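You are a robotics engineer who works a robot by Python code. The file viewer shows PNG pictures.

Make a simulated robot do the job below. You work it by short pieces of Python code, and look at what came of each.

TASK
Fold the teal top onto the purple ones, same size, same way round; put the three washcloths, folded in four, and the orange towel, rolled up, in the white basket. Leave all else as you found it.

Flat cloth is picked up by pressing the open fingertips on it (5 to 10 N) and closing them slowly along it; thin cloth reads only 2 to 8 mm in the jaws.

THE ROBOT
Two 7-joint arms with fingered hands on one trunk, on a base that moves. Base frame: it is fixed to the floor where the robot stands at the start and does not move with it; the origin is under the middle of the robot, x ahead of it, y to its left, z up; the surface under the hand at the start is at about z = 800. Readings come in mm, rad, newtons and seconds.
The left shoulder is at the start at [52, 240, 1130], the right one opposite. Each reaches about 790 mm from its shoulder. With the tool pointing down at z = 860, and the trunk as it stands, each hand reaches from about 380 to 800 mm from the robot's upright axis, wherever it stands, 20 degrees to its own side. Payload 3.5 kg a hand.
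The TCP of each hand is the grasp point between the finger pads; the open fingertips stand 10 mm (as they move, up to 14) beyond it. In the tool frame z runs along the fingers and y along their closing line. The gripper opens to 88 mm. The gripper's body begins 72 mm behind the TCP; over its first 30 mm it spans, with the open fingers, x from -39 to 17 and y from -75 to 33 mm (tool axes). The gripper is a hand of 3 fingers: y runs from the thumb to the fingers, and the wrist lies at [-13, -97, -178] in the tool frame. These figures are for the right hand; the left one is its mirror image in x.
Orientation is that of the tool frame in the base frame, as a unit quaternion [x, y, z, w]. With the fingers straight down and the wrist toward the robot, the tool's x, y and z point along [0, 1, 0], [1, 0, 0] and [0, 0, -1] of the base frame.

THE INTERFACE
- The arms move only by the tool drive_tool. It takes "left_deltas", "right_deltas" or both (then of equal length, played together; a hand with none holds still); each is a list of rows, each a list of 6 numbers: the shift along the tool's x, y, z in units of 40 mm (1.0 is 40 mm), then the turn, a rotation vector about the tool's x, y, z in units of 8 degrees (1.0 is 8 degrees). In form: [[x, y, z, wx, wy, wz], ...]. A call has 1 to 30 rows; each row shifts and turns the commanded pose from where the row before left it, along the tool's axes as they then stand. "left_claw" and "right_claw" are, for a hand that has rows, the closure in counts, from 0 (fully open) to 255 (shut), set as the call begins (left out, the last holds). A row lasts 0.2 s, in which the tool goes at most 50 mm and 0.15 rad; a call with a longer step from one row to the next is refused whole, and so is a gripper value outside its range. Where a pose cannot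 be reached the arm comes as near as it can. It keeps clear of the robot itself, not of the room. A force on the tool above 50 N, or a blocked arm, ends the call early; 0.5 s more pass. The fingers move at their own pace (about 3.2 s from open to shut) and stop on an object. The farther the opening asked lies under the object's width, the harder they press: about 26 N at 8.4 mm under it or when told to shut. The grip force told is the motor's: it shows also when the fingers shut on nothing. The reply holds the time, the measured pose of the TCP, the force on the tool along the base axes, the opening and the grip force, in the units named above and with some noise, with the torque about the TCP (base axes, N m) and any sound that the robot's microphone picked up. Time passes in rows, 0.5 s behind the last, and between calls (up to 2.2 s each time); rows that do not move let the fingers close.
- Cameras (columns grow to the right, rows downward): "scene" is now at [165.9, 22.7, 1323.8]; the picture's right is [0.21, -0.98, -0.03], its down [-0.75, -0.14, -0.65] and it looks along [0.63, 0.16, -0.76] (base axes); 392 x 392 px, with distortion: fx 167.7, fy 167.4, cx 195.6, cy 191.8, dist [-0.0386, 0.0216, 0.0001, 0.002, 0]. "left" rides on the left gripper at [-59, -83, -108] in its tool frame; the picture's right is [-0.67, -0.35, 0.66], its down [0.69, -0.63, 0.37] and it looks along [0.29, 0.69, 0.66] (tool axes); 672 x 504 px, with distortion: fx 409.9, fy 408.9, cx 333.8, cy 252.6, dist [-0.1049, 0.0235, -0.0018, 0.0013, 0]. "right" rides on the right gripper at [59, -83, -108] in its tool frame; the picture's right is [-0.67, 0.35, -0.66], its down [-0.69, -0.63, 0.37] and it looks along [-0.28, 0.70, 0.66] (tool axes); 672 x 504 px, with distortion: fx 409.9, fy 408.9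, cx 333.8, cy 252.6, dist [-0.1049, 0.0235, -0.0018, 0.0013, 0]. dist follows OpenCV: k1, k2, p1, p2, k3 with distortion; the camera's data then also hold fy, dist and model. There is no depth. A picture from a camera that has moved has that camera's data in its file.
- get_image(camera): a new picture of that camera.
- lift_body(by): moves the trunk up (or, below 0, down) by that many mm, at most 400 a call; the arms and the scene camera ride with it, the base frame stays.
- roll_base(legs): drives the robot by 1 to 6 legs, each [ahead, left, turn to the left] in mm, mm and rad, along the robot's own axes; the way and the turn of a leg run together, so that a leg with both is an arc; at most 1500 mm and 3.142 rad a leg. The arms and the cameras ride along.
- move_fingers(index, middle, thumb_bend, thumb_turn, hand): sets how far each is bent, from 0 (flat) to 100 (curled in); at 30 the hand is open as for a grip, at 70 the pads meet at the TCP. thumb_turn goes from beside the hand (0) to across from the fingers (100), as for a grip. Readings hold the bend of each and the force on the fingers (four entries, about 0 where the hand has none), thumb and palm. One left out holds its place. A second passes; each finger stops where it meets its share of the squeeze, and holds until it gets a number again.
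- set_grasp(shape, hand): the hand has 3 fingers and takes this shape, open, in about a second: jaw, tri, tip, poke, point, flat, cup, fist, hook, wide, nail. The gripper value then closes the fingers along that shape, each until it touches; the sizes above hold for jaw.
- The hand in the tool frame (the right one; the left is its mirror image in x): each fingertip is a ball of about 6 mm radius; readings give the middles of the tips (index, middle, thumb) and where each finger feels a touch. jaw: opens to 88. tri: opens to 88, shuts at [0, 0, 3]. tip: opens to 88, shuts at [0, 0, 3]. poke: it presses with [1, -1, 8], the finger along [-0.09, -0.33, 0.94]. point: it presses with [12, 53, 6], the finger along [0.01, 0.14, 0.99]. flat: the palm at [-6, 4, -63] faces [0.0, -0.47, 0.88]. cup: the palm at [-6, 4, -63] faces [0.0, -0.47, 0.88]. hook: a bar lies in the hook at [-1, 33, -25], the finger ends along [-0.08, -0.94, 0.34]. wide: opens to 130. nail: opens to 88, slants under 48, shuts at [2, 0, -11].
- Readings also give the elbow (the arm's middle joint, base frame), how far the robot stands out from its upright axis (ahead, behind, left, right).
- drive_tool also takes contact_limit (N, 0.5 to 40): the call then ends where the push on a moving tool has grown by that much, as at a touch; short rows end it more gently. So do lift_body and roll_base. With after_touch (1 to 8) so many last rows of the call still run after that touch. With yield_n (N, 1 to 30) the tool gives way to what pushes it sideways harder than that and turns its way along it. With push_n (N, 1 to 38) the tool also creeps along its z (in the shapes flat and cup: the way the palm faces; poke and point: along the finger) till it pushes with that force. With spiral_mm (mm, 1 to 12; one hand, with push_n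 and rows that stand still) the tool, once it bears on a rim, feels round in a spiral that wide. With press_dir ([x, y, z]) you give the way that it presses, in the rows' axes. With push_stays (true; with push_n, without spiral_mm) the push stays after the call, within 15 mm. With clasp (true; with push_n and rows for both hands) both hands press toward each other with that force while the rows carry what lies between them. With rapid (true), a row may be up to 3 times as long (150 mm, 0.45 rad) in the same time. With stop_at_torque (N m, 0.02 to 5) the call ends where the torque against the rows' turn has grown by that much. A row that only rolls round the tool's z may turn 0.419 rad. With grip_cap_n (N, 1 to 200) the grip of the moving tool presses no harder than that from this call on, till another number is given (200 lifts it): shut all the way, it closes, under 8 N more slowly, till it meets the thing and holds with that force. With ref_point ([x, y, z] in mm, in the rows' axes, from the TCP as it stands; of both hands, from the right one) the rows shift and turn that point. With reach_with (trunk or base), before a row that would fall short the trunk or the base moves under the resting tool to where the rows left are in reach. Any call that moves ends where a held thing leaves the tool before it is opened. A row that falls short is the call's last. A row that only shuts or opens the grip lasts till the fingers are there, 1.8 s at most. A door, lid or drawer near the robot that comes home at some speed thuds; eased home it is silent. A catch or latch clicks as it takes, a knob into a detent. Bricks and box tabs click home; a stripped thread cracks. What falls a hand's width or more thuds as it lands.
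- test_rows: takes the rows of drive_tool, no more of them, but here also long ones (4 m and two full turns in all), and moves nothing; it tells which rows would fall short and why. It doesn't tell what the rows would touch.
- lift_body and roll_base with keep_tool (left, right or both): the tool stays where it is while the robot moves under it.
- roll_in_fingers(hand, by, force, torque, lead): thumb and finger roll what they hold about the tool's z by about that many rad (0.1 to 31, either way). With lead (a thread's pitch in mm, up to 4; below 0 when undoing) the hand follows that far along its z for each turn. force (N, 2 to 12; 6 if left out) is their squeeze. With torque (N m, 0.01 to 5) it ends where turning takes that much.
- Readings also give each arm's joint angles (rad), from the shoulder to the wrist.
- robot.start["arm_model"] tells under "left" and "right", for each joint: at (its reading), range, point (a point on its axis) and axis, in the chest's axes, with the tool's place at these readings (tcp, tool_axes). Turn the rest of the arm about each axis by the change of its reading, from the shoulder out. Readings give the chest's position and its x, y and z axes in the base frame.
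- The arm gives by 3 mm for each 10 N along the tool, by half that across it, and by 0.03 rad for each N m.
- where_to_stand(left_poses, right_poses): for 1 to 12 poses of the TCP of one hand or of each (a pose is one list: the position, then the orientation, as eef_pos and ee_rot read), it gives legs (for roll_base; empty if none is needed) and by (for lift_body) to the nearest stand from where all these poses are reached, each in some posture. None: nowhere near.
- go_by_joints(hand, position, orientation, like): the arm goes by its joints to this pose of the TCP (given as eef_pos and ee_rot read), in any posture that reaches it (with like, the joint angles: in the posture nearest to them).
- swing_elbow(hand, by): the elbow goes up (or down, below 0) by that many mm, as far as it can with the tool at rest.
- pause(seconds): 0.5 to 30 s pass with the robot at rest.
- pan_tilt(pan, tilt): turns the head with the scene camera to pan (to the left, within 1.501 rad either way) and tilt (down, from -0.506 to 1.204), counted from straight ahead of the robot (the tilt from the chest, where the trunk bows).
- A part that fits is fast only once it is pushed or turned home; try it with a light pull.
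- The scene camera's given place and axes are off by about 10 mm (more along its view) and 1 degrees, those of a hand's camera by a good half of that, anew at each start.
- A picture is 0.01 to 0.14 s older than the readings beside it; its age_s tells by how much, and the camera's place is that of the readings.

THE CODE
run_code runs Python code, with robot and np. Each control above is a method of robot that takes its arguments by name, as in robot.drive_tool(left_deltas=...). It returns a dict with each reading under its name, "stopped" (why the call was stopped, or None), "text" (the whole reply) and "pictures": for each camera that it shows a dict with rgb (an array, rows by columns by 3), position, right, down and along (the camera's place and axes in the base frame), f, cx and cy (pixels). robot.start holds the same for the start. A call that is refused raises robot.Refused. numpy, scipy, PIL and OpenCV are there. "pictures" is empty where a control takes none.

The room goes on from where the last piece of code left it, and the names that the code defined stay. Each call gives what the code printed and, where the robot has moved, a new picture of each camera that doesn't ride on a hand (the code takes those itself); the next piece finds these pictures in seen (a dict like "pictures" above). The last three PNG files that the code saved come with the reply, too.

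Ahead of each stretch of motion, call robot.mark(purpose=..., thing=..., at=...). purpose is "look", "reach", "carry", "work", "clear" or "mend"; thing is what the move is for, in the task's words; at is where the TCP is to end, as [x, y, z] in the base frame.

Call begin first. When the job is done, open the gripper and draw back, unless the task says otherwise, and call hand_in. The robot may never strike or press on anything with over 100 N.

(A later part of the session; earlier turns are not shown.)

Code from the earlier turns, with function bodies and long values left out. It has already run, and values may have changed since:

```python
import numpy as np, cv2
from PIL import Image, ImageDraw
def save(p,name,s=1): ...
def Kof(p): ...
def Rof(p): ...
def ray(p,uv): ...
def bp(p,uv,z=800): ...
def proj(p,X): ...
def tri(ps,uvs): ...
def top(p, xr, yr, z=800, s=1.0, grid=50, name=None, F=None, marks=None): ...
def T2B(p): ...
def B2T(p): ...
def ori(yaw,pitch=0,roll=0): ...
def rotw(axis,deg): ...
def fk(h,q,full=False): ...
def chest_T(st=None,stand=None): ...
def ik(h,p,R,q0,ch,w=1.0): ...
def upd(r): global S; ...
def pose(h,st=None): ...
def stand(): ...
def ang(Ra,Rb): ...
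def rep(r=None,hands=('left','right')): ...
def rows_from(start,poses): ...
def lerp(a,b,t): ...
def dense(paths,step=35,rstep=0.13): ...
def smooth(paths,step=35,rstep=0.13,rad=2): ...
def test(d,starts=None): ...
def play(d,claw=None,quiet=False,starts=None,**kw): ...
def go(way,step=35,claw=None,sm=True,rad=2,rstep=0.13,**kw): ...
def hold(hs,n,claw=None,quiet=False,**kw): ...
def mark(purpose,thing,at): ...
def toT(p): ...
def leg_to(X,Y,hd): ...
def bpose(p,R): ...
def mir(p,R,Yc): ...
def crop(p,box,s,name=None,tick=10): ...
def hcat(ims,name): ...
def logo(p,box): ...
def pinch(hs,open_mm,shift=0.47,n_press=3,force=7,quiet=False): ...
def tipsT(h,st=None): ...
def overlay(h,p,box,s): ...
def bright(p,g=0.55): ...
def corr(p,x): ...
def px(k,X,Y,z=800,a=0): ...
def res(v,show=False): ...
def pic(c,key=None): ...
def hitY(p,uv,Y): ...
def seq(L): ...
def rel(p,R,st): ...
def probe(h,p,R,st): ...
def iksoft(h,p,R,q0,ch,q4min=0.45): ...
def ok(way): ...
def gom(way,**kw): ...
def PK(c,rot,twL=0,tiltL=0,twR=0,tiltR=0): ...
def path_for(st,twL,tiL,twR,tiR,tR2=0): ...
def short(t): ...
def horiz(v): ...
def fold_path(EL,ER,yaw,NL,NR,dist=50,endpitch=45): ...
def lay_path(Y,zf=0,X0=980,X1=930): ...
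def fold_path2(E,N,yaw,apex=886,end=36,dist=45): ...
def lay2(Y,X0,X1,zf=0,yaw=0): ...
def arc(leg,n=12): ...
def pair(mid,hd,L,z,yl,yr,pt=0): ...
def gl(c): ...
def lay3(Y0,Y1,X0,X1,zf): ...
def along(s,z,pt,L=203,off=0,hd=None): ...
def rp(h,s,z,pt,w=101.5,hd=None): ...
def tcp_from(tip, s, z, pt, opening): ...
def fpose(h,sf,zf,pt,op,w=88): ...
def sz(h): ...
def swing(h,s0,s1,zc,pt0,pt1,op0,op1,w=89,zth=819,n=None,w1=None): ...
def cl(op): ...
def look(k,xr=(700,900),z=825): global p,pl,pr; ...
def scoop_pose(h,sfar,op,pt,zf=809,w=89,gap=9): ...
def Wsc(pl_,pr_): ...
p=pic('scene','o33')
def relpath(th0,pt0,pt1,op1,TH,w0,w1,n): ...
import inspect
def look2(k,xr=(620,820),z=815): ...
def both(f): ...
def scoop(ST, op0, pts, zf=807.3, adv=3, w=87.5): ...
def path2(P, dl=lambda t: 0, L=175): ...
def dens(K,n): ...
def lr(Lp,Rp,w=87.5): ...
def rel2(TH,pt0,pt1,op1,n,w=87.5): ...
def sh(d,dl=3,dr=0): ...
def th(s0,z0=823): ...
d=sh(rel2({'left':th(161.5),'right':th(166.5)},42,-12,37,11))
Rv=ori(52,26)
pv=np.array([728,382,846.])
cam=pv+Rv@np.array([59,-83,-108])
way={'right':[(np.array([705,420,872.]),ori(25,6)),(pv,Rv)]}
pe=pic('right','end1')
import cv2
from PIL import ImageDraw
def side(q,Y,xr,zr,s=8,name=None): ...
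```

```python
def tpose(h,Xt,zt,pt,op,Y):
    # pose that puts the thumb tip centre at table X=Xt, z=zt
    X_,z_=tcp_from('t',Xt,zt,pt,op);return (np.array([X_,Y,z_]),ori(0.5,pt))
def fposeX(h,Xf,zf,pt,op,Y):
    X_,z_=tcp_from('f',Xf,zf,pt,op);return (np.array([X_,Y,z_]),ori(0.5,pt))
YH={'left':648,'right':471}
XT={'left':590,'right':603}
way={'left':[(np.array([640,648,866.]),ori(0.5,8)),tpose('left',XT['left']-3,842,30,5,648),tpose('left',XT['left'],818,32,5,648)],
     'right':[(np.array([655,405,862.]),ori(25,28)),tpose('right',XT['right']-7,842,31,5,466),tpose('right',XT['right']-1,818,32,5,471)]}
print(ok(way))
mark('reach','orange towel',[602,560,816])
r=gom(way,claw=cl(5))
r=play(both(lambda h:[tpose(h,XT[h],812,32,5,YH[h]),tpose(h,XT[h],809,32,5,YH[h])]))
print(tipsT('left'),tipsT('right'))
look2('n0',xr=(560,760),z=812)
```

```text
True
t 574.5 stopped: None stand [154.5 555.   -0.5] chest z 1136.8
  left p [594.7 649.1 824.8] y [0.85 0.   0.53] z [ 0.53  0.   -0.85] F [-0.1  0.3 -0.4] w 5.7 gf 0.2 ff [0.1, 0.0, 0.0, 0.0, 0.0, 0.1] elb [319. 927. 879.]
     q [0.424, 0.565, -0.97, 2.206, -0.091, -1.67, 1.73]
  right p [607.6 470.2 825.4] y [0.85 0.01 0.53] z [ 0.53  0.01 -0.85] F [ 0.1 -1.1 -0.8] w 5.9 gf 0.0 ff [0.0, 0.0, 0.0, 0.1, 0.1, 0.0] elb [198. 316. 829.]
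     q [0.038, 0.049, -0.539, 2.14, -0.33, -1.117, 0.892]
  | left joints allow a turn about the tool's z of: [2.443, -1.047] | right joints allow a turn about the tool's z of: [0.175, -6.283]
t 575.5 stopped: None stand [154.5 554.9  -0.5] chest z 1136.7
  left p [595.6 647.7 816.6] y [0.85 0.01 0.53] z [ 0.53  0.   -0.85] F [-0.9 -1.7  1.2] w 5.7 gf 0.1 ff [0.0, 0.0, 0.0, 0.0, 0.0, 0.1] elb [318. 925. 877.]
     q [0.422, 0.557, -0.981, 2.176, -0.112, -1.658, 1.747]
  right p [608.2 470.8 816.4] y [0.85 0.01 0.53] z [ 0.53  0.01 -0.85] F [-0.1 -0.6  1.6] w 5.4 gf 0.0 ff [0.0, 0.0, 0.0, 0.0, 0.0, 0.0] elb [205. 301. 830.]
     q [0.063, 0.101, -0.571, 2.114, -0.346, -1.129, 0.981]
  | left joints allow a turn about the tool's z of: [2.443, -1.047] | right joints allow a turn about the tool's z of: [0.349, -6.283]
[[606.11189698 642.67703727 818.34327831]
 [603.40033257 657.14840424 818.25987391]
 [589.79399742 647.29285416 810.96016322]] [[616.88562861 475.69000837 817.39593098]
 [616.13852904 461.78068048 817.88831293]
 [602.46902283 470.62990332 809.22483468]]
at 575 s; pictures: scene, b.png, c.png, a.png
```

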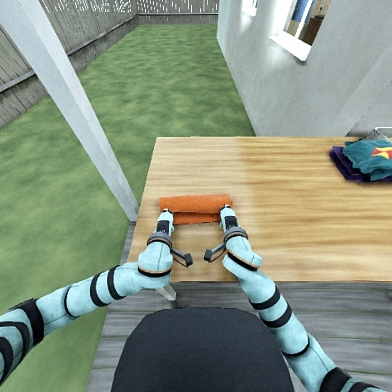

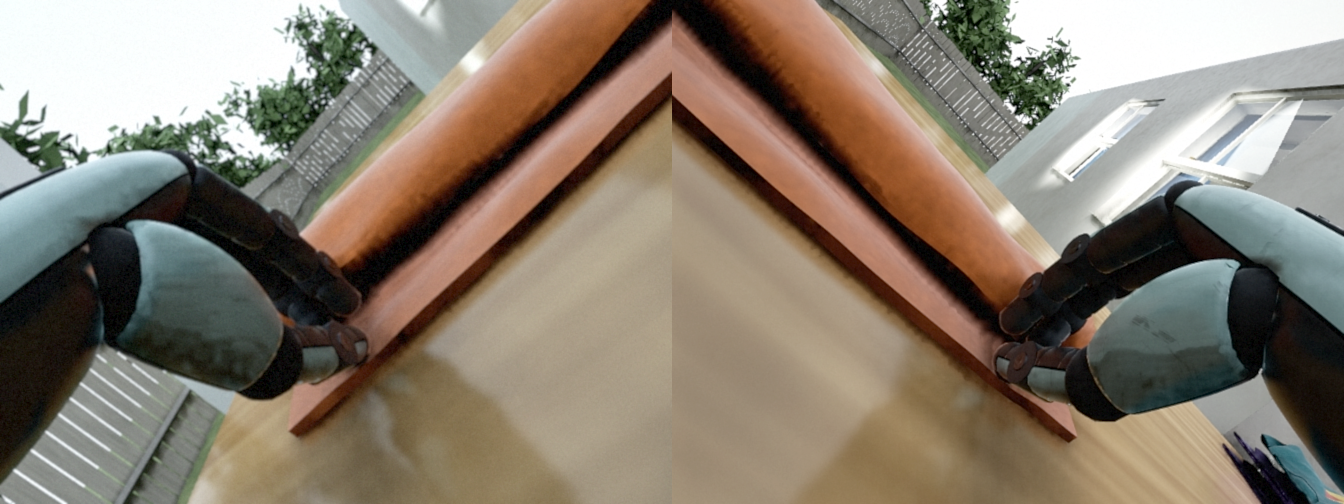

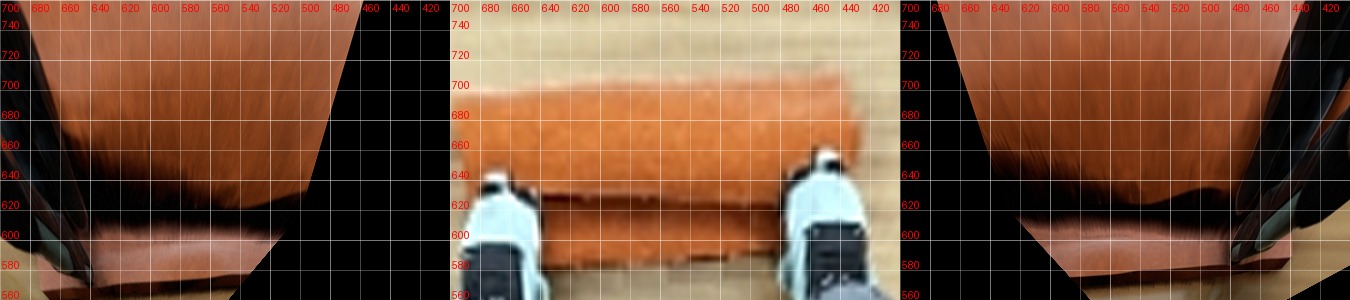

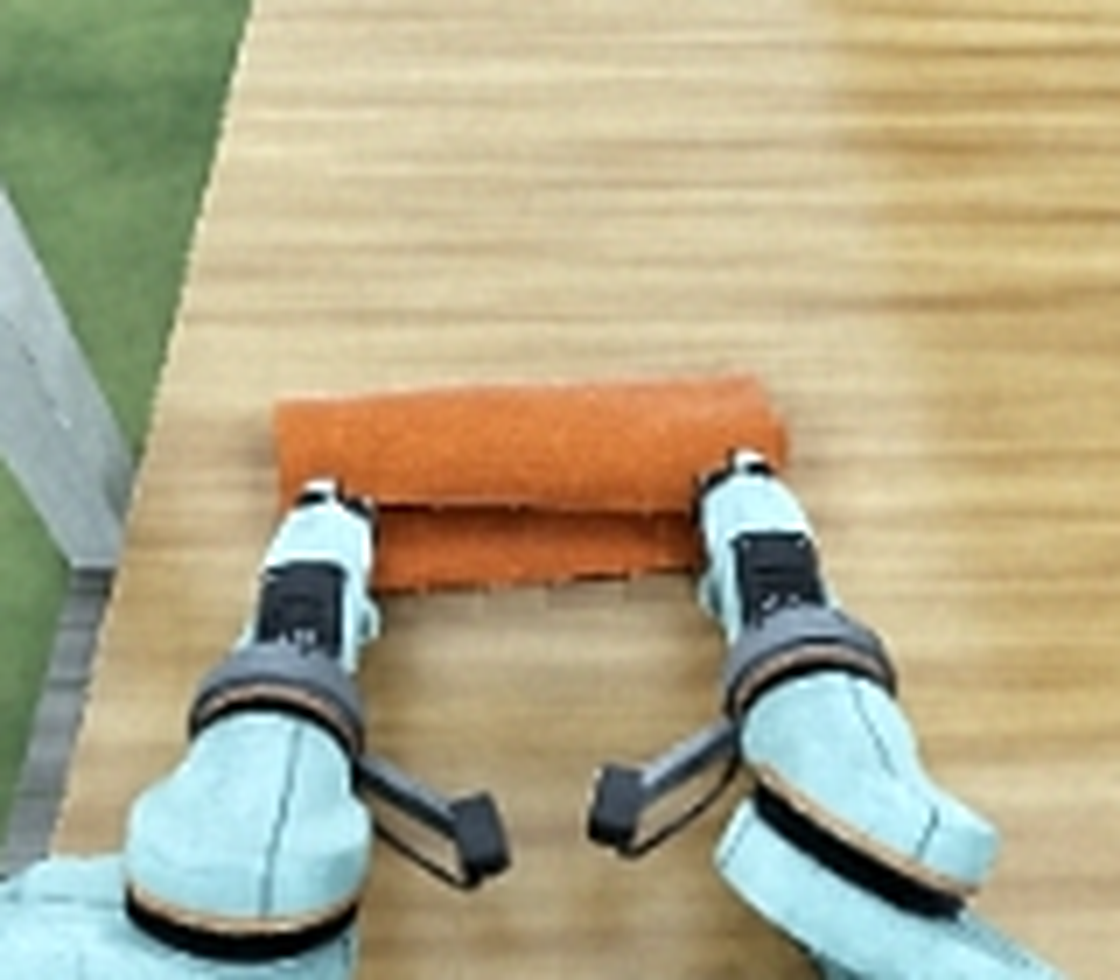

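```python
ops=[8,13,18.5,24,29.5,35,38,38];pts=[30,26,22,19,17,15,14,14]
d=both(lambda h:[tpose(h,XT[h],807.3,pt,op,YH[h]) for op,pt in zip(ops,pts)])
print(ok(d))
mark('work','orange towel',[620,560,816])
r=play(both(lambda h:[tpose(h,XT[h],807.3,32,5,YH[h])]),quiet=True)
r=play(d,claw=cl(38))
print(tipsT('left'),tipsT('right'))
look2('n1',xr=(560,760),z=815)
```

```text
True
t 578.3 stopped: None stand [154.6 554.9  -0.5] chest z 1136.2
  left p [614.4 648.8 815.2] y [0.97 0.01 0.24] z [ 0.24 -0.   -0.97] F [-0.9 -1.   2. ] w 13.2 gf 2.1 ff [0.0, 0.0, 0.0, 0.0, 0.1, 0.1] elb [344. 900. 877.]
     q [0.496, 0.471, -0.757, 2.14, 0.417, -1.831, 1.573]
  right p [627.7 470.9 817. ] y [0.97 0.01 0.24] z [ 0.24  0.   -0.97] F [1.7 0.  4.4] w 38.6 gf 0.2 ff [0.1, 0.1, 0.1, 0.0, 0.0, 0.0] elb [285. 303. 837.]
     q [0.316, 0.108, -0.489, 2.07, 0.195, -1.667, 1.054]
  | left joints allow a turn about the tool's z of: [5.585, -0.873] | right joints allow a turn about the tool's z of: [0.349, -5.411]
[[623.81610435 645.33970823 814.24277851]
 [624.65047589 657.84455023 814.29522456]
 [603.49215933 648.4238133  811.79215517]] [[654.36371208 476.29369471 820.81049189]
 [658.07092983 462.42484211 820.46197494]
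 [605.82553425 470.77857616 810.24220158]]
at 579 s; pictures: scene, b.png, c.png, a.png
```

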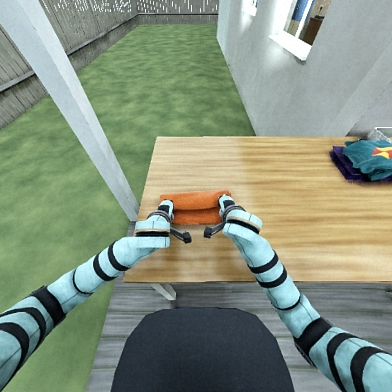

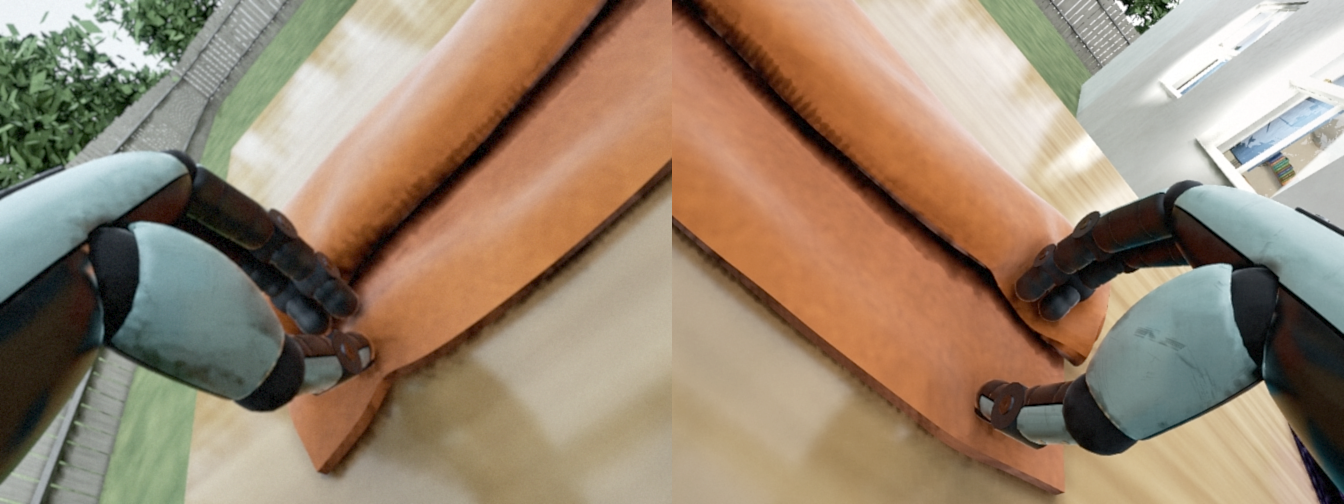

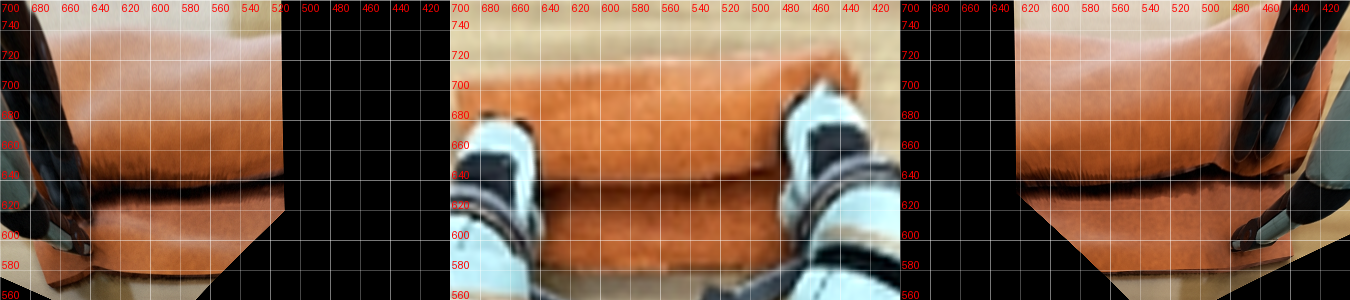

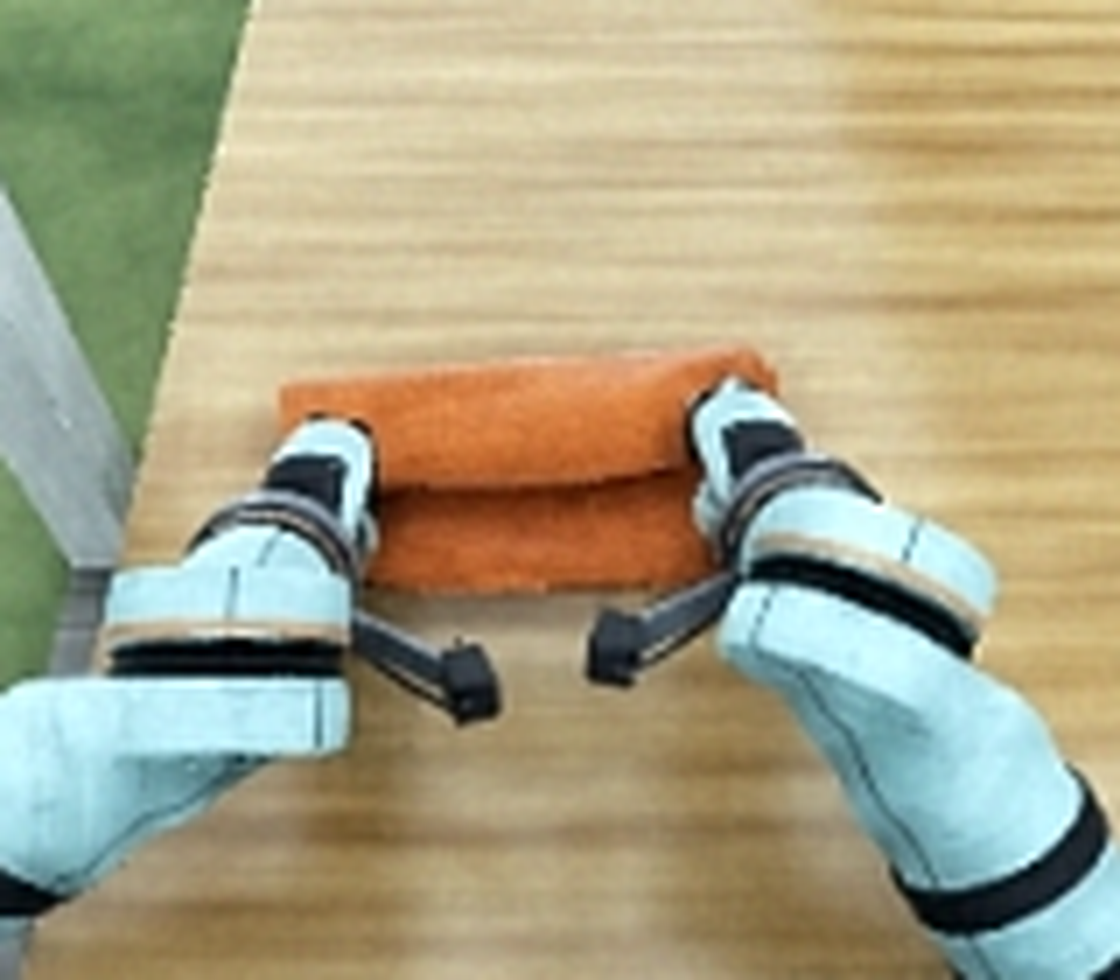

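```python
mark('clear','orange towel',[660,560,868])
way={'left':[(np.array([609,648.5,823.]),ori(0.5,14)),(np.array([604,648.5,842.]),ori(0.5,11)),(np.array([618,650,864.]),ori(0.5,3)),(np.array([660,652,870.]),ori(0.5,-8))],
     'right':[(np.array([624,471,824.]),ori(0.5,14)),(np.array([620,471,842.]),ori(0.5,11)),(np.array([634,471,864.]),ori(0.5,3)),(np.array([674,473,870.]),ori(0.5,-8))]}
print(ok(way))
r=gom(way,step=18)
look2('n2',xr=(560,760),z=820)
top(p,(500,800),(380,740),z=812,s=3,grid=20,name='a.png')
```

```text
True
t 580.6 stopped: None stand [154.5 554.9  -0.5] chest z 1136.4
  left p [660.1 651.8 869.4] y [ 0.99  0.01 -0.14] z [-0.14  0.   -0.99] F [-0.6 -1.3 -1.2] w 38.3 gf 0.1 ff [0.0, 0.1, 0.0, 0.0, 0.0, 0.0] elb [412. 822. 899.]
     q [0.737, 0.225, -0.367, 1.885, 1.08, -2.403, 1.534]
  right p [673.8 472.6 867.9] y [ 0.99  0.   -0.15] z [-0.15 -0.   -0.99] F [-1.   1.4 -1.1] w 39.7 gf 0.0 ff [0.1, 0.1, 0.0, 0.0, 0.0, 0.1] elb [406. 327. 896.]
     q [0.75, 0.086, -0.286, 1.792, 0.922, -2.351, 1.367]
  | left joints allow a turn about the tool's z of: [2.618, -0.698] | right joints allow a turn about the tool's z of: [0.698, -2.793]
at 581 s; pictures: scene, b.png, c.png, a.png
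```

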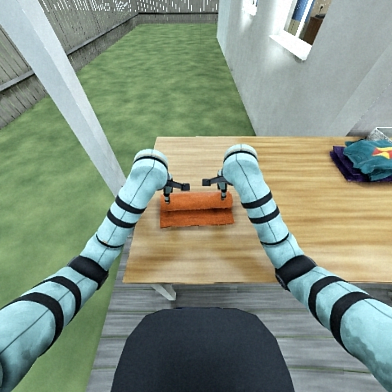

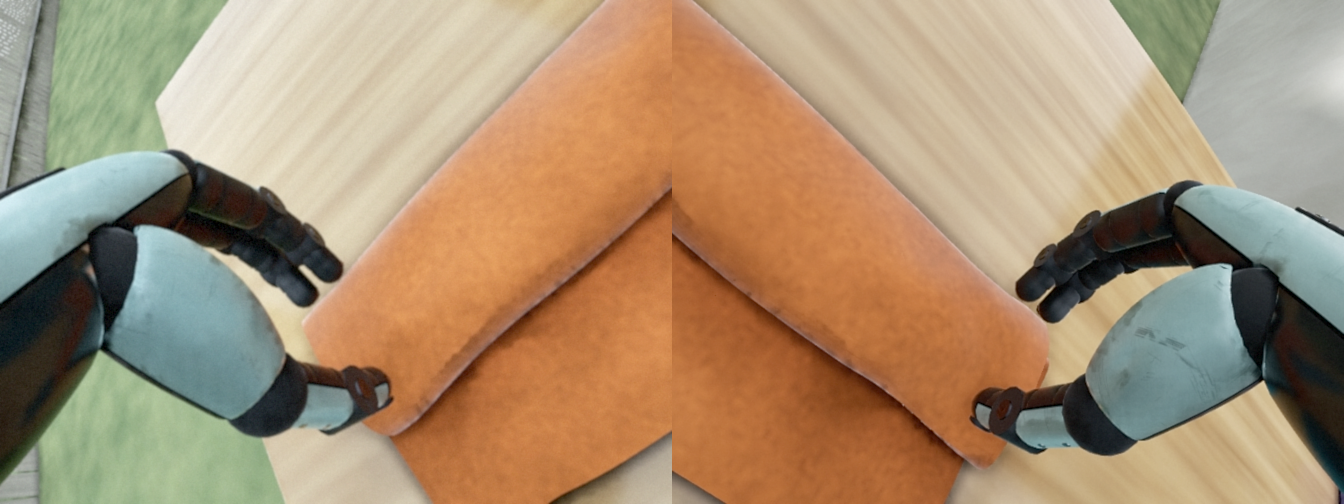

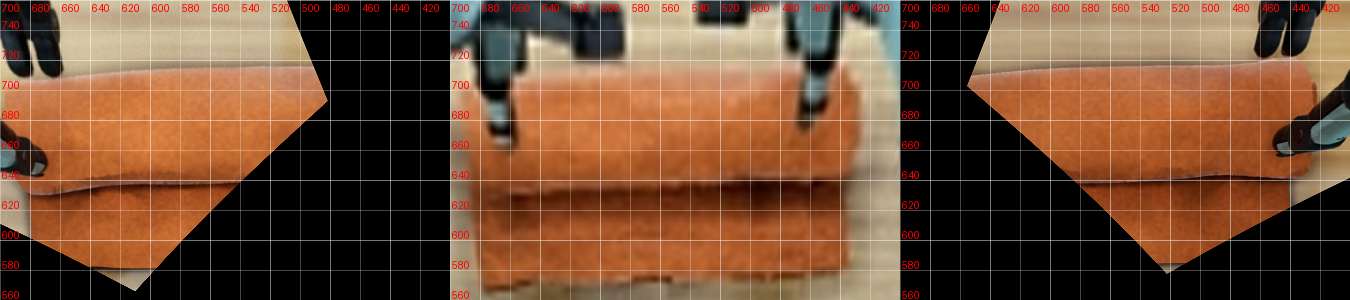

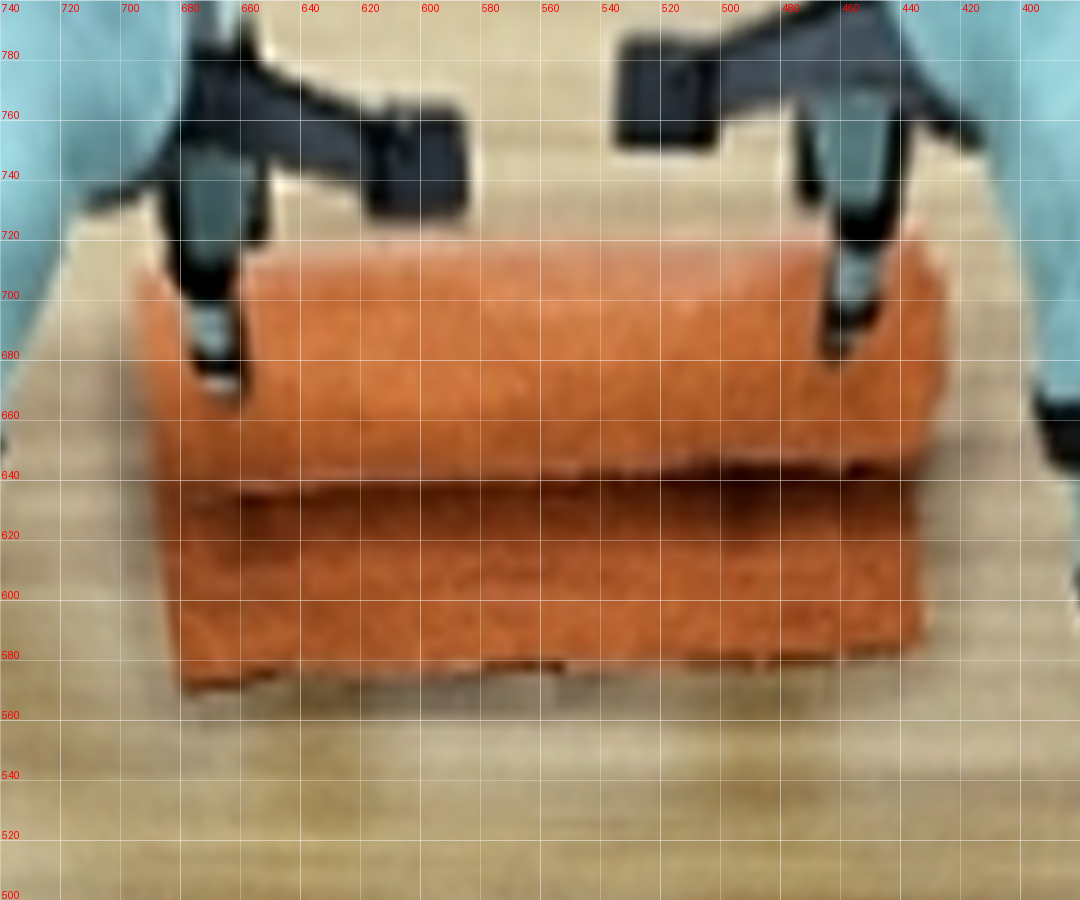

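```python
YH={'left':649,'right':473}
XF={'left':720,'right':729}
d1=both(lambda h:[fposeX(h,XF[h]-20,862,-13,38,YH[h]),fposeX(h,XF[h]-7,850,-18,38,YH[h]),fposeX(h,XF[h]-1,834,-22,38,YH[h]),fposeX(h,XF[h],820,-23,38,YH[h]),fposeX(h,XF[h],812,-23,38,YH[h]),fposeX(h,XF[h],807.8,-23,38,YH[h])])
def scoopX(XT,op0,pts,zf=806.8,adv=2):
    n=len(pts);out={}
    for h in ('left','right'):
        L=[]
        for i,pt in enumerate(pts):
            op=max(0,op0-5.5*(i+1-0.3));x=XT[h]+adv*(i+1)/n
            L.append(fposeX(h,x+(op+12)*np.cos(np.radians(pt)),zf,pt,op,YH[h]))
        out[h]=L
    return out
d2=scoopX({h:XF[h]-46 for h in XF},38,[-21,-21,-22,-24,-27,-30,-33,-33,-33,-33])
good=ok({h:d1[h]+d2[h] for h in d1});print(good)
if good:
    mark('reach','orange towel',[690,560,813])
    r=play(d1)
    if r['stopped'] is None:
        r=play(d2,claw=255)
    print(tipsT('left'),tipsT('right'))
    look2('n3',xr=(560,760),z=820)
```

```text
True
t 582.8 stopped: None stand [154.5 554.9  -0.5] chest z 1136.5
  left p [698.9 648.7 820.6] y [ 0.92  0.01 -0.39] z [-0.39 -0.01 -0.92] F [ 0.2 -0.4  0.8] w 38.6 gf 0.1 ff [0.0, 0.1, 0.0, 0.1, 0.0, 0.1] elb [449. 813. 932.]
     q [0.897, 0.237, -0.375, 1.436, 1.176, -2.236, 1.412]
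  right p [707.1 473.1 820.9] y [ 0.92  0.01 -0.39] z [-0.39 -0.   -0.92] F [-0.2  3.3  0.3] w 38.9 gf 0.0 ff [0.1, 0.1, 0.0, 0.0, 0.0, 0.1] elb [456. 305. 942.]
     q [0.946, 0.222, -0.407, 1.363, 1.157, -2.166, 1.356]
  | left joints allow a turn about the tool's z of: [1.745, -1.396] | right joints allow a turn about the tool's z of: [1.222, -1.571]
t 585.2 stopped: None stand [154.5 554.9  -0.5] chest z 1136.1
  left p [681.4 648.8 814. ] y [ 0.84  0.01 -0.55] z [-0.55 -0.   -0.84] F [ 0.4 -1.1  4. ] w 0.0 gf 25.9 ff [0.0, 0.0, 0.0, 0.0, 0.1, 0.0] elb [460. 810. 944.]
     q [0.949, 0.241, -0.389, 1.316, 1.395, -2.37, 1.503]
  right p [690.2 474.4 814.3] y [ 0.84  0.01 -0.55] z [-0.55 -0.   -0.84] F [-2.9  5.   5. ] w 0.3 gf 25.2 ff [0.0, 0.0, 0.0, 0.0, 0.0, 0.1] elb [468. 310. 957.]
     q [1.011, 0.223, -0.429, 1.225, 1.367, -2.285, 1.436]
  | left joints allow a turn about the tool's z of: [1.571, -1.222] | right joints allow a turn about the tool's z of: [1.047, -1.396]
[[679.83101364 644.10161757 812.88025909]
 [680.27267826 657.90336714 810.95759396]
 [665.72097574 647.70377164 820.75689013]] [[688.66634158 478.95925945 810.89239733]
 [687.79532508 465.14900531 811.721982  ]
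 [673.7529326  473.40468225 821.62071988]]
at 585 s; pictures: scene, b.png, c.png, a.png
```

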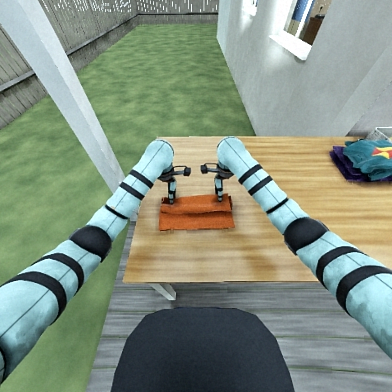

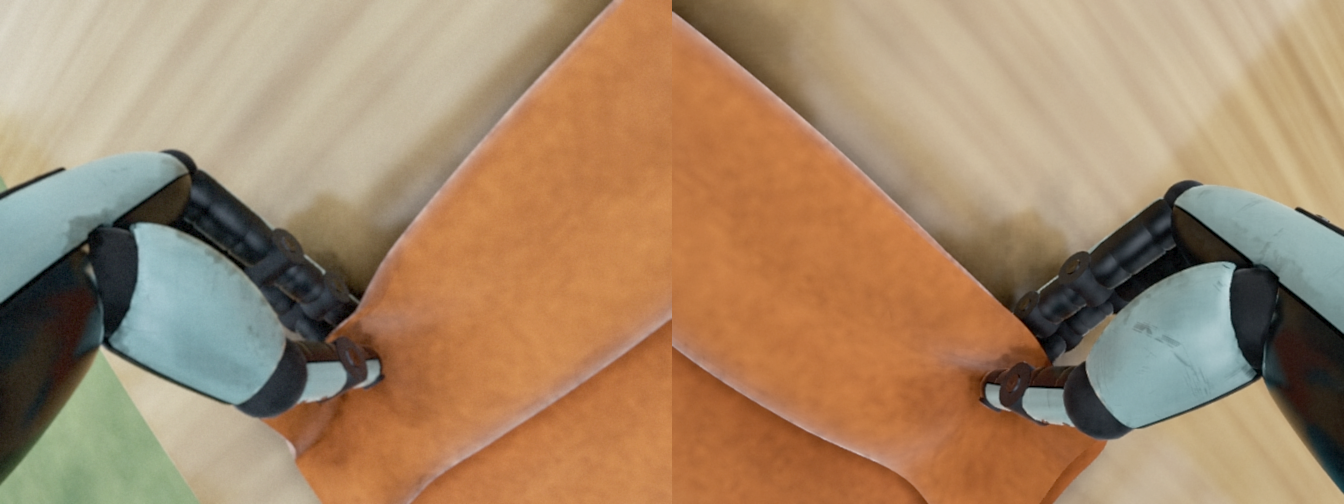

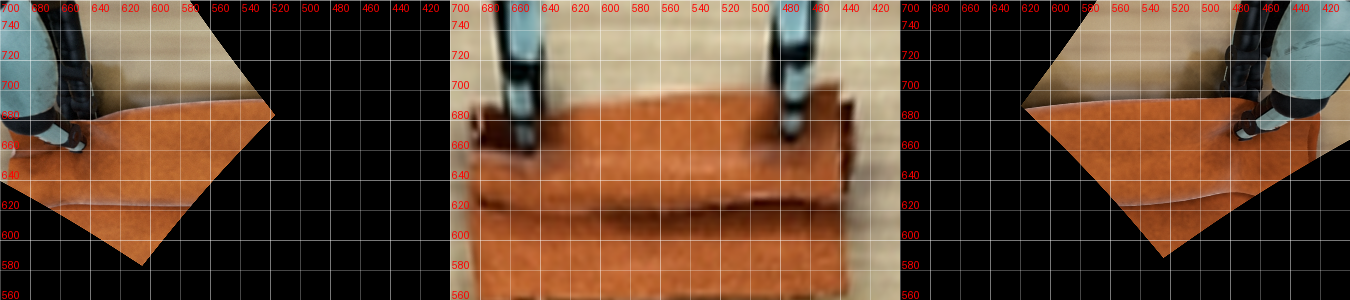

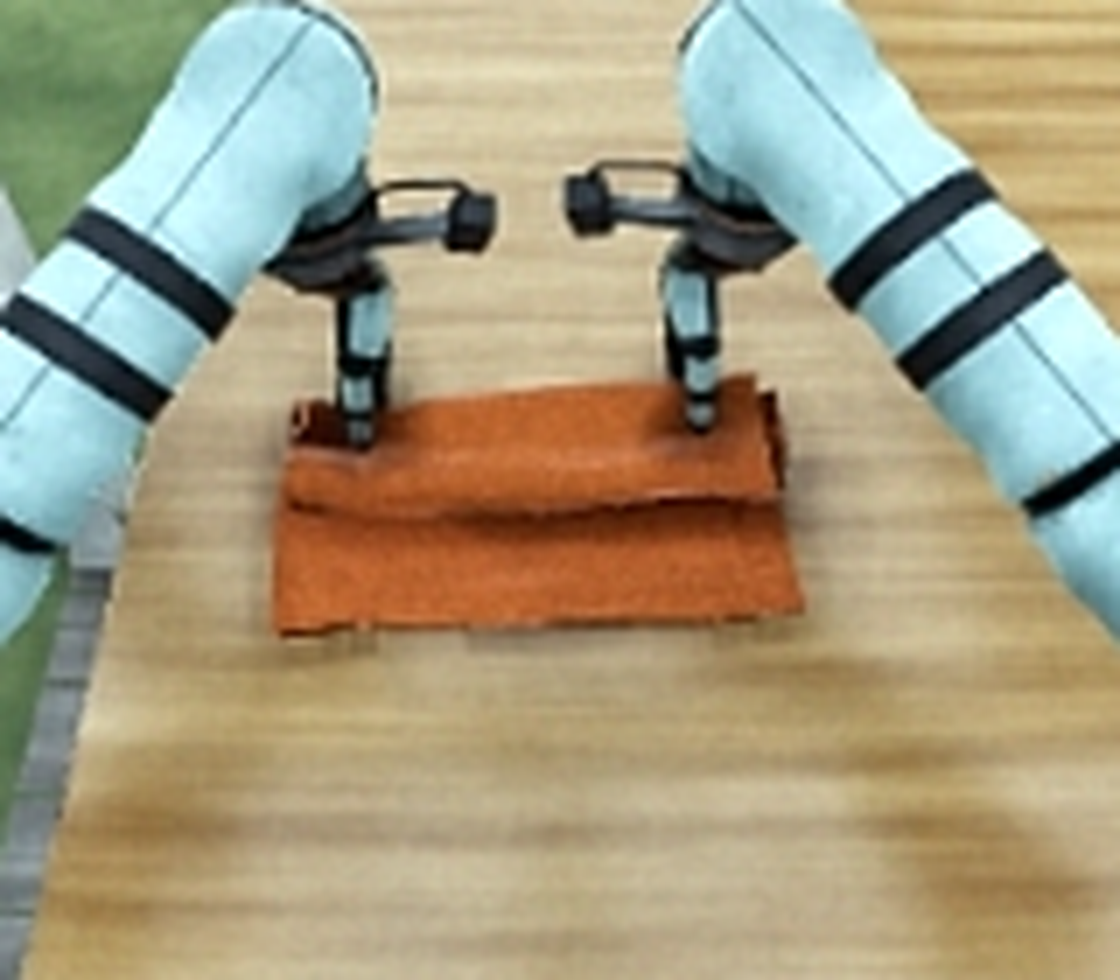

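```python
def pathX(P,dl=lambda t:0):
    n=len(P);out={'left':[],'right':[]}
    for i,(x,z_,pt) in enumerate(P):
        e=dl((i+1)/n)/2
        out['left'].append((np.array([x+e,YH['left'],z_]),ori(0.5,pt)));out['right'].append((np.array([x-e,YH['right'],z_]),ori(0.5,pt)))
    return out
mark('work','orange towel',[680,560,861])
P=dens([(686,814,-33),(690,826,-18),(697,838,-2),(704,849,14),(709,857,28),(708,861,40)],10)+dens([(708,861,40),(696,863,47),(680,862,53)],4)
d=pathX(P,lambda t:-8+2*t)
print(ok(d))
r=play(d)
look2('n4',xr=(560,760),z=820)
```

```text
True
t 588.6 stopped: None stand [154.5 554.9  -0.5] chest z 1136.6
  left p [677.3 649.5 860.6] y [0.6  0.01 0.8 ] z [ 0.8   0.01 -0.6 ] F [ 0.1 -0.6  0.4] w 0.0 gf 25.8 ff [0.0, 0.0, 0.0, 0.0, 0.1, 0.1] elb [347. 917. 886.]
     q [0.515, 0.545, -0.946, 1.962, -0.527, -1.391, 1.852]
  right p [683.7 472.8 859.5] y [0.6  0.01 0.8 ] z [ 0.8  0.  -0.6] F [ 1.4 -1.8 -0.8] w 0.0 gf 25.6 ff [0.1, 0.0, 0.0, 0.0, 0.1, 0.1] elb [353. 201. 888.]
     q [0.557, 0.524, -0.969, 1.92, -0.524, -1.368, 1.843]
  | left joints allow a turn about the tool's z of: [2.618, -1.047] | right joints allow a turn about the tool's z of: [1.047, -2.618]
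at 589 s; pictures: scene, b.png, c.png, a.png
```

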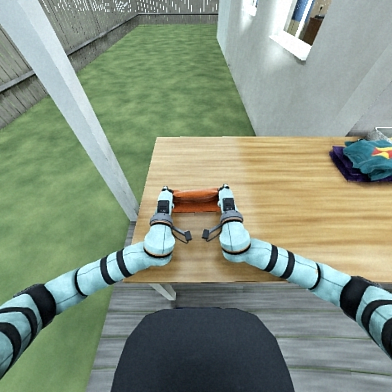

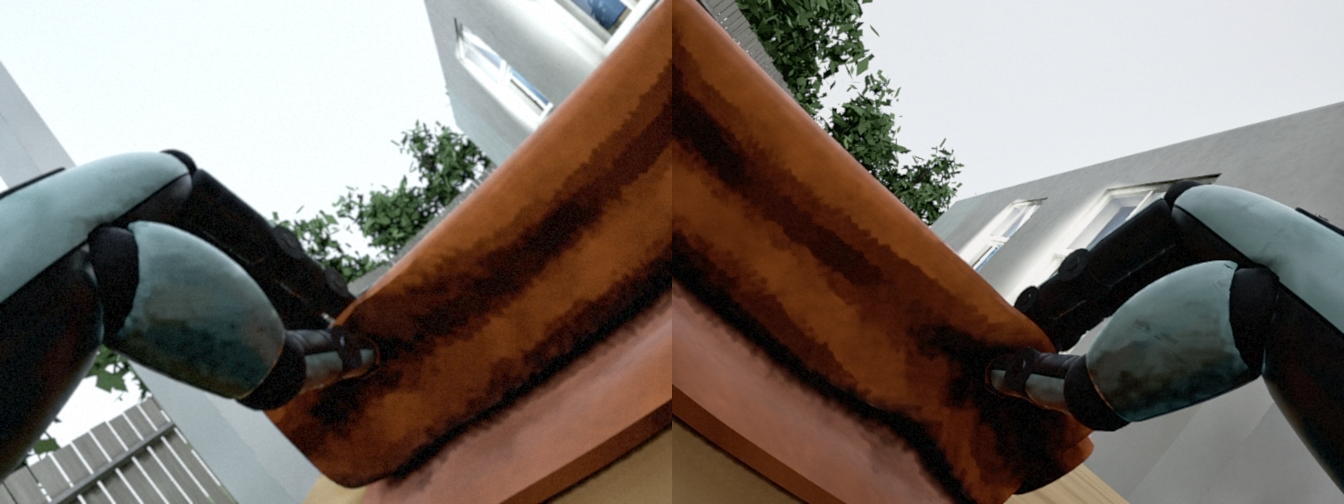

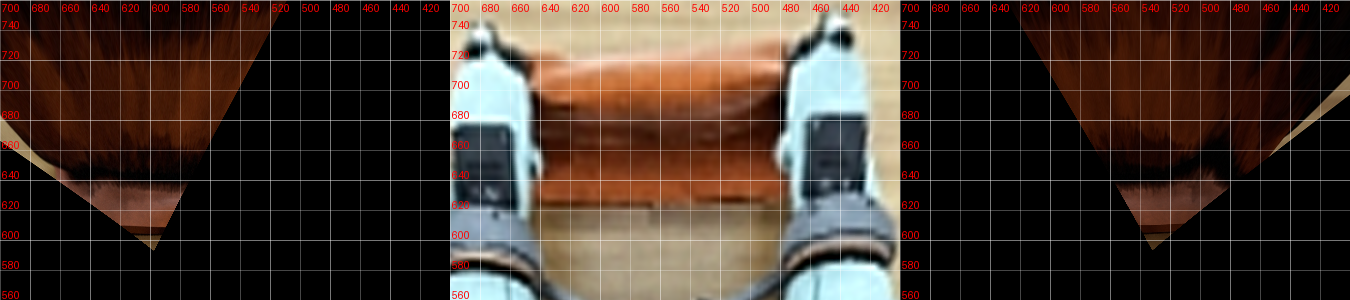

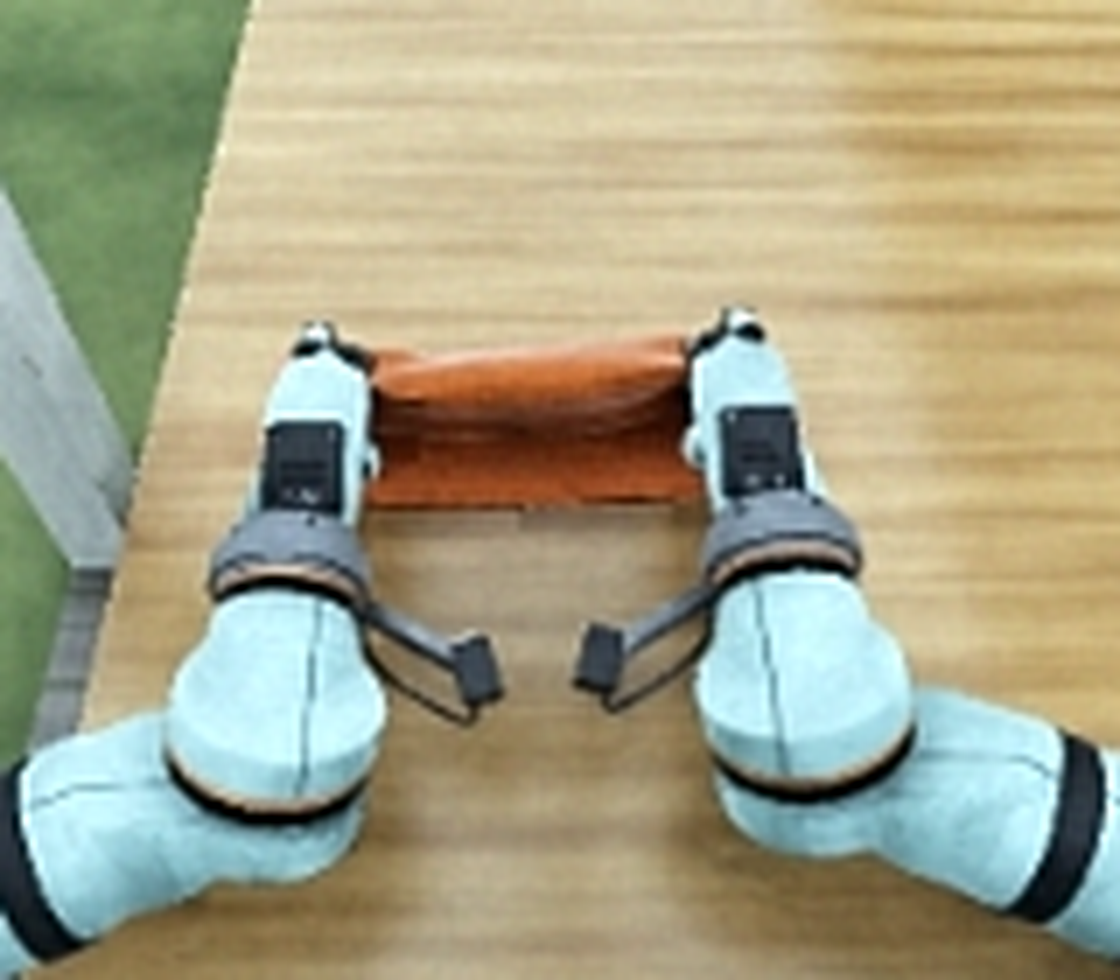

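```python
mark('work','orange towel',[630,560,833])
P=dens([(680,862,53),(670,858,55),(659,853,54),(648,847,50),(638,840,46),(631,833,42)],7)
d=pathX(P,lambda t:-6+1*t)
print(ok(d))
r=play(d)
print(tipsT('left')[2],tipsT('right')[2])
look2('n5',xr=(560,760),z=820)
```

```text
True
t 590.5 stopped: None stand [154.5 555.   -0.5] chest z 1136.5
  left p [628.2 649.1 832.7] y [0.74 0.01 0.67] z [ 0.67  0.01 -0.74] F [0.4 0.1 1. ] w 0.0 gf 26.2 ff [0.1, 0.1, 0.0, 0.0, 0.1, 0.0] elb [316. 920. 874.]
     q [0.41, 0.538, -0.942, 2.093, -0.361, -1.478, 1.735]
  right p [633.1 473.6 833.8] y [0.74 0.   0.67] z [ 0.67  0.01 -0.74] F [ 2.6 -2.3  1.3] w 0.0 gf 25.8 ff [0.0, 0.0, 0.0, 0.1, 0.0, 0.0] elb [321. 199. 874.]
     q [0.445, 0.517, -0.958, 2.063, -0.354, -1.456, 1.731]
  | left joints allow a turn about the tool's z of: [2.443, -1.047] | right joints allow a turn about the tool's z of: [1.047, -2.443]
[620.34513275 648.03764718 820.27512711] [624.26874278 473.83519773 822.11968986]
at 591 s; pictures: scene, b.png, c.png, a.png
```

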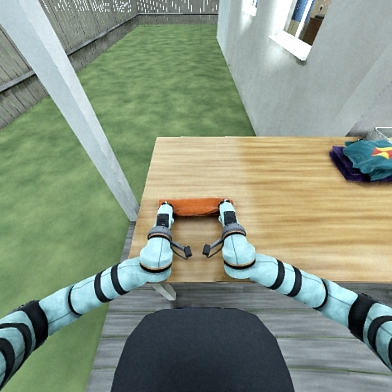

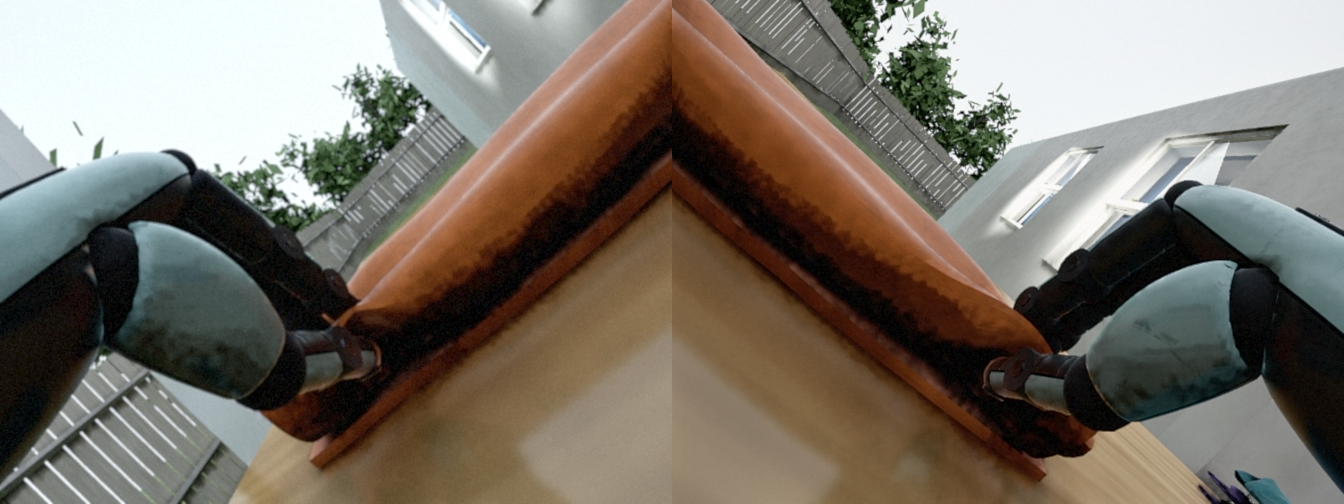

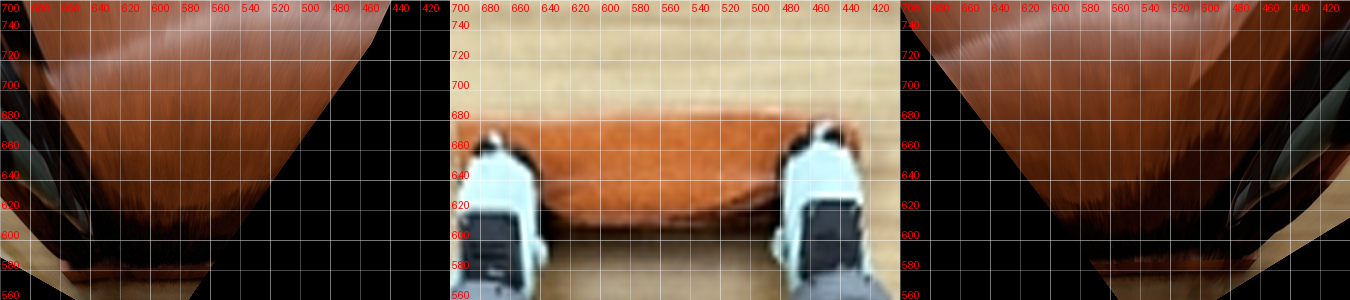

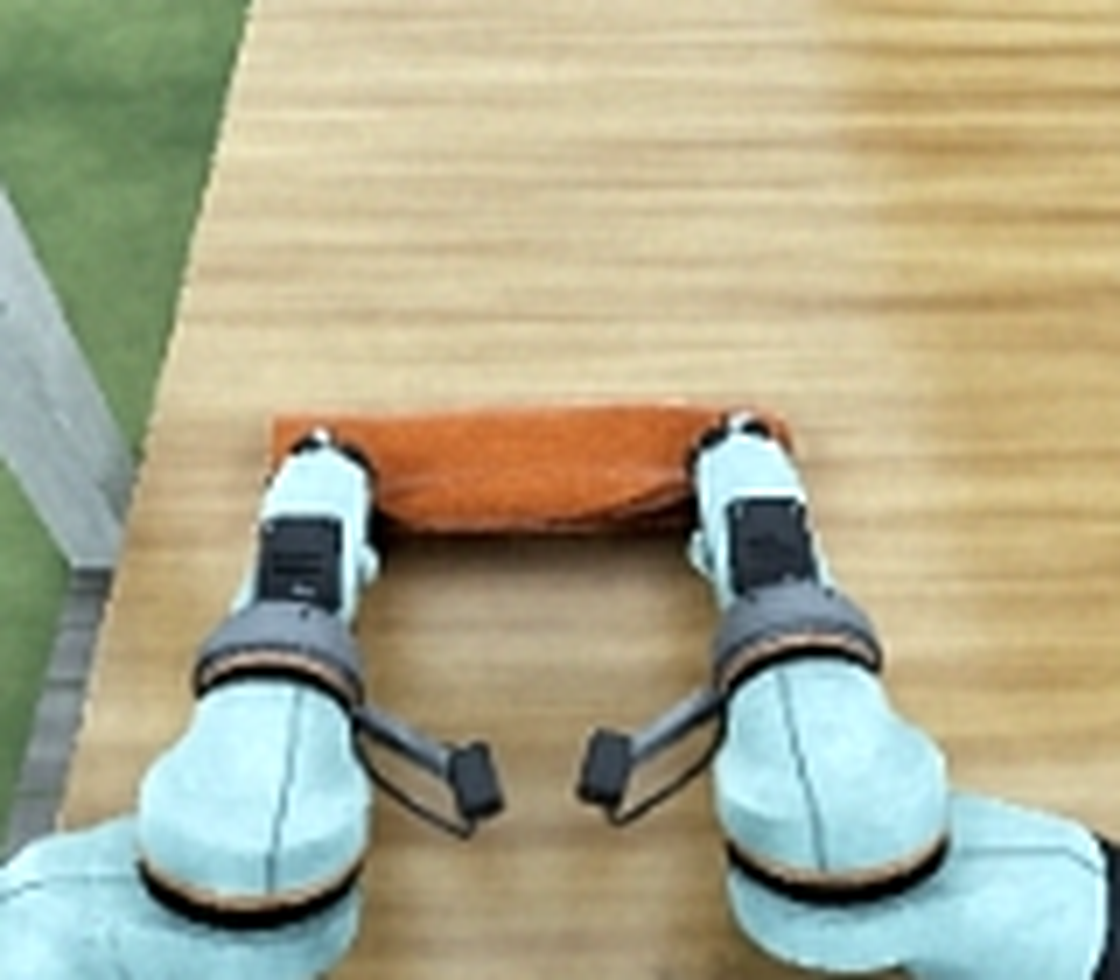

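```python
mark('reach','orange towel',[645,560,832])
def mk(h,x0):
    L=[]
    for i in range(1,19):
        op=min(88,5.5*(i-0.3))
        x=np.interp(i,[0,2,4,6,18],[x0,x0-9,x0-22,x0-27,x0-27]);z_=np.interp(i,[0,2,4,18],[822,820.5,819.5,818])
        pt=np.interp(i,[0,4,10,14,16,18],[42,42,35,29,23,15])
        L.append(tpose(h,x,z_,pt,op,YH[h]))
    return L
d={'left':mk('left',622),'right':mk('right',625)}
print(ok(d))
r=play(d,claw=0)
print(tipsT('left'),tipsT('right'))
look2('n6',xr=(560,760),z=820)
```

```text
True
t 594.6 stopped: None stand [154.5 555.   -0.5] chest z 1136.7
  left p [643.5 649.7 834.2] y [0.97 0.01 0.26] z [ 0.26  0.01 -0.97] F [-2.  -0.2  0.2] w 79.4 gf 0.1 ff [0.0, 0.0, 0.1, 0.1, 0.0, 0.0] elb [350. 879. 872.]
     q [0.51, 0.389, -0.644, 2.087, 0.41, -1.81, 1.431]
  right p [646.4 472.6 833.3] y [0.96 0.01 0.26] z [ 0.26 -0.   -0.96] F [-0.6 -0.5  0.2] w 81.3 gf 0.0 ff [0.0, 0.1, 0.0, 0.0, 0.1, 0.0] elb [353. 240. 873.]
     q [0.538, 0.368, -0.668, 2.053, 0.396, -1.787, 1.424]
  | left joints allow a turn about the tool's z of: [5.411, -0.873] | right joints allow a turn about the tool's z of: [0.873, -5.411]
[[691.60698189 644.79473448 845.10834852]
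 [692.67441416 659.00702523 844.23577758]
 [594.6704281  649.23680551 820.39838001]] [[694.53093636 478.25323154 843.62480476]
 [695.80768791 464.65798598 843.06874403]
 [598.48276748 472.23472201 819.29916402]]
at 596 s; pictures: scene, b.png, c.png, a.png
```

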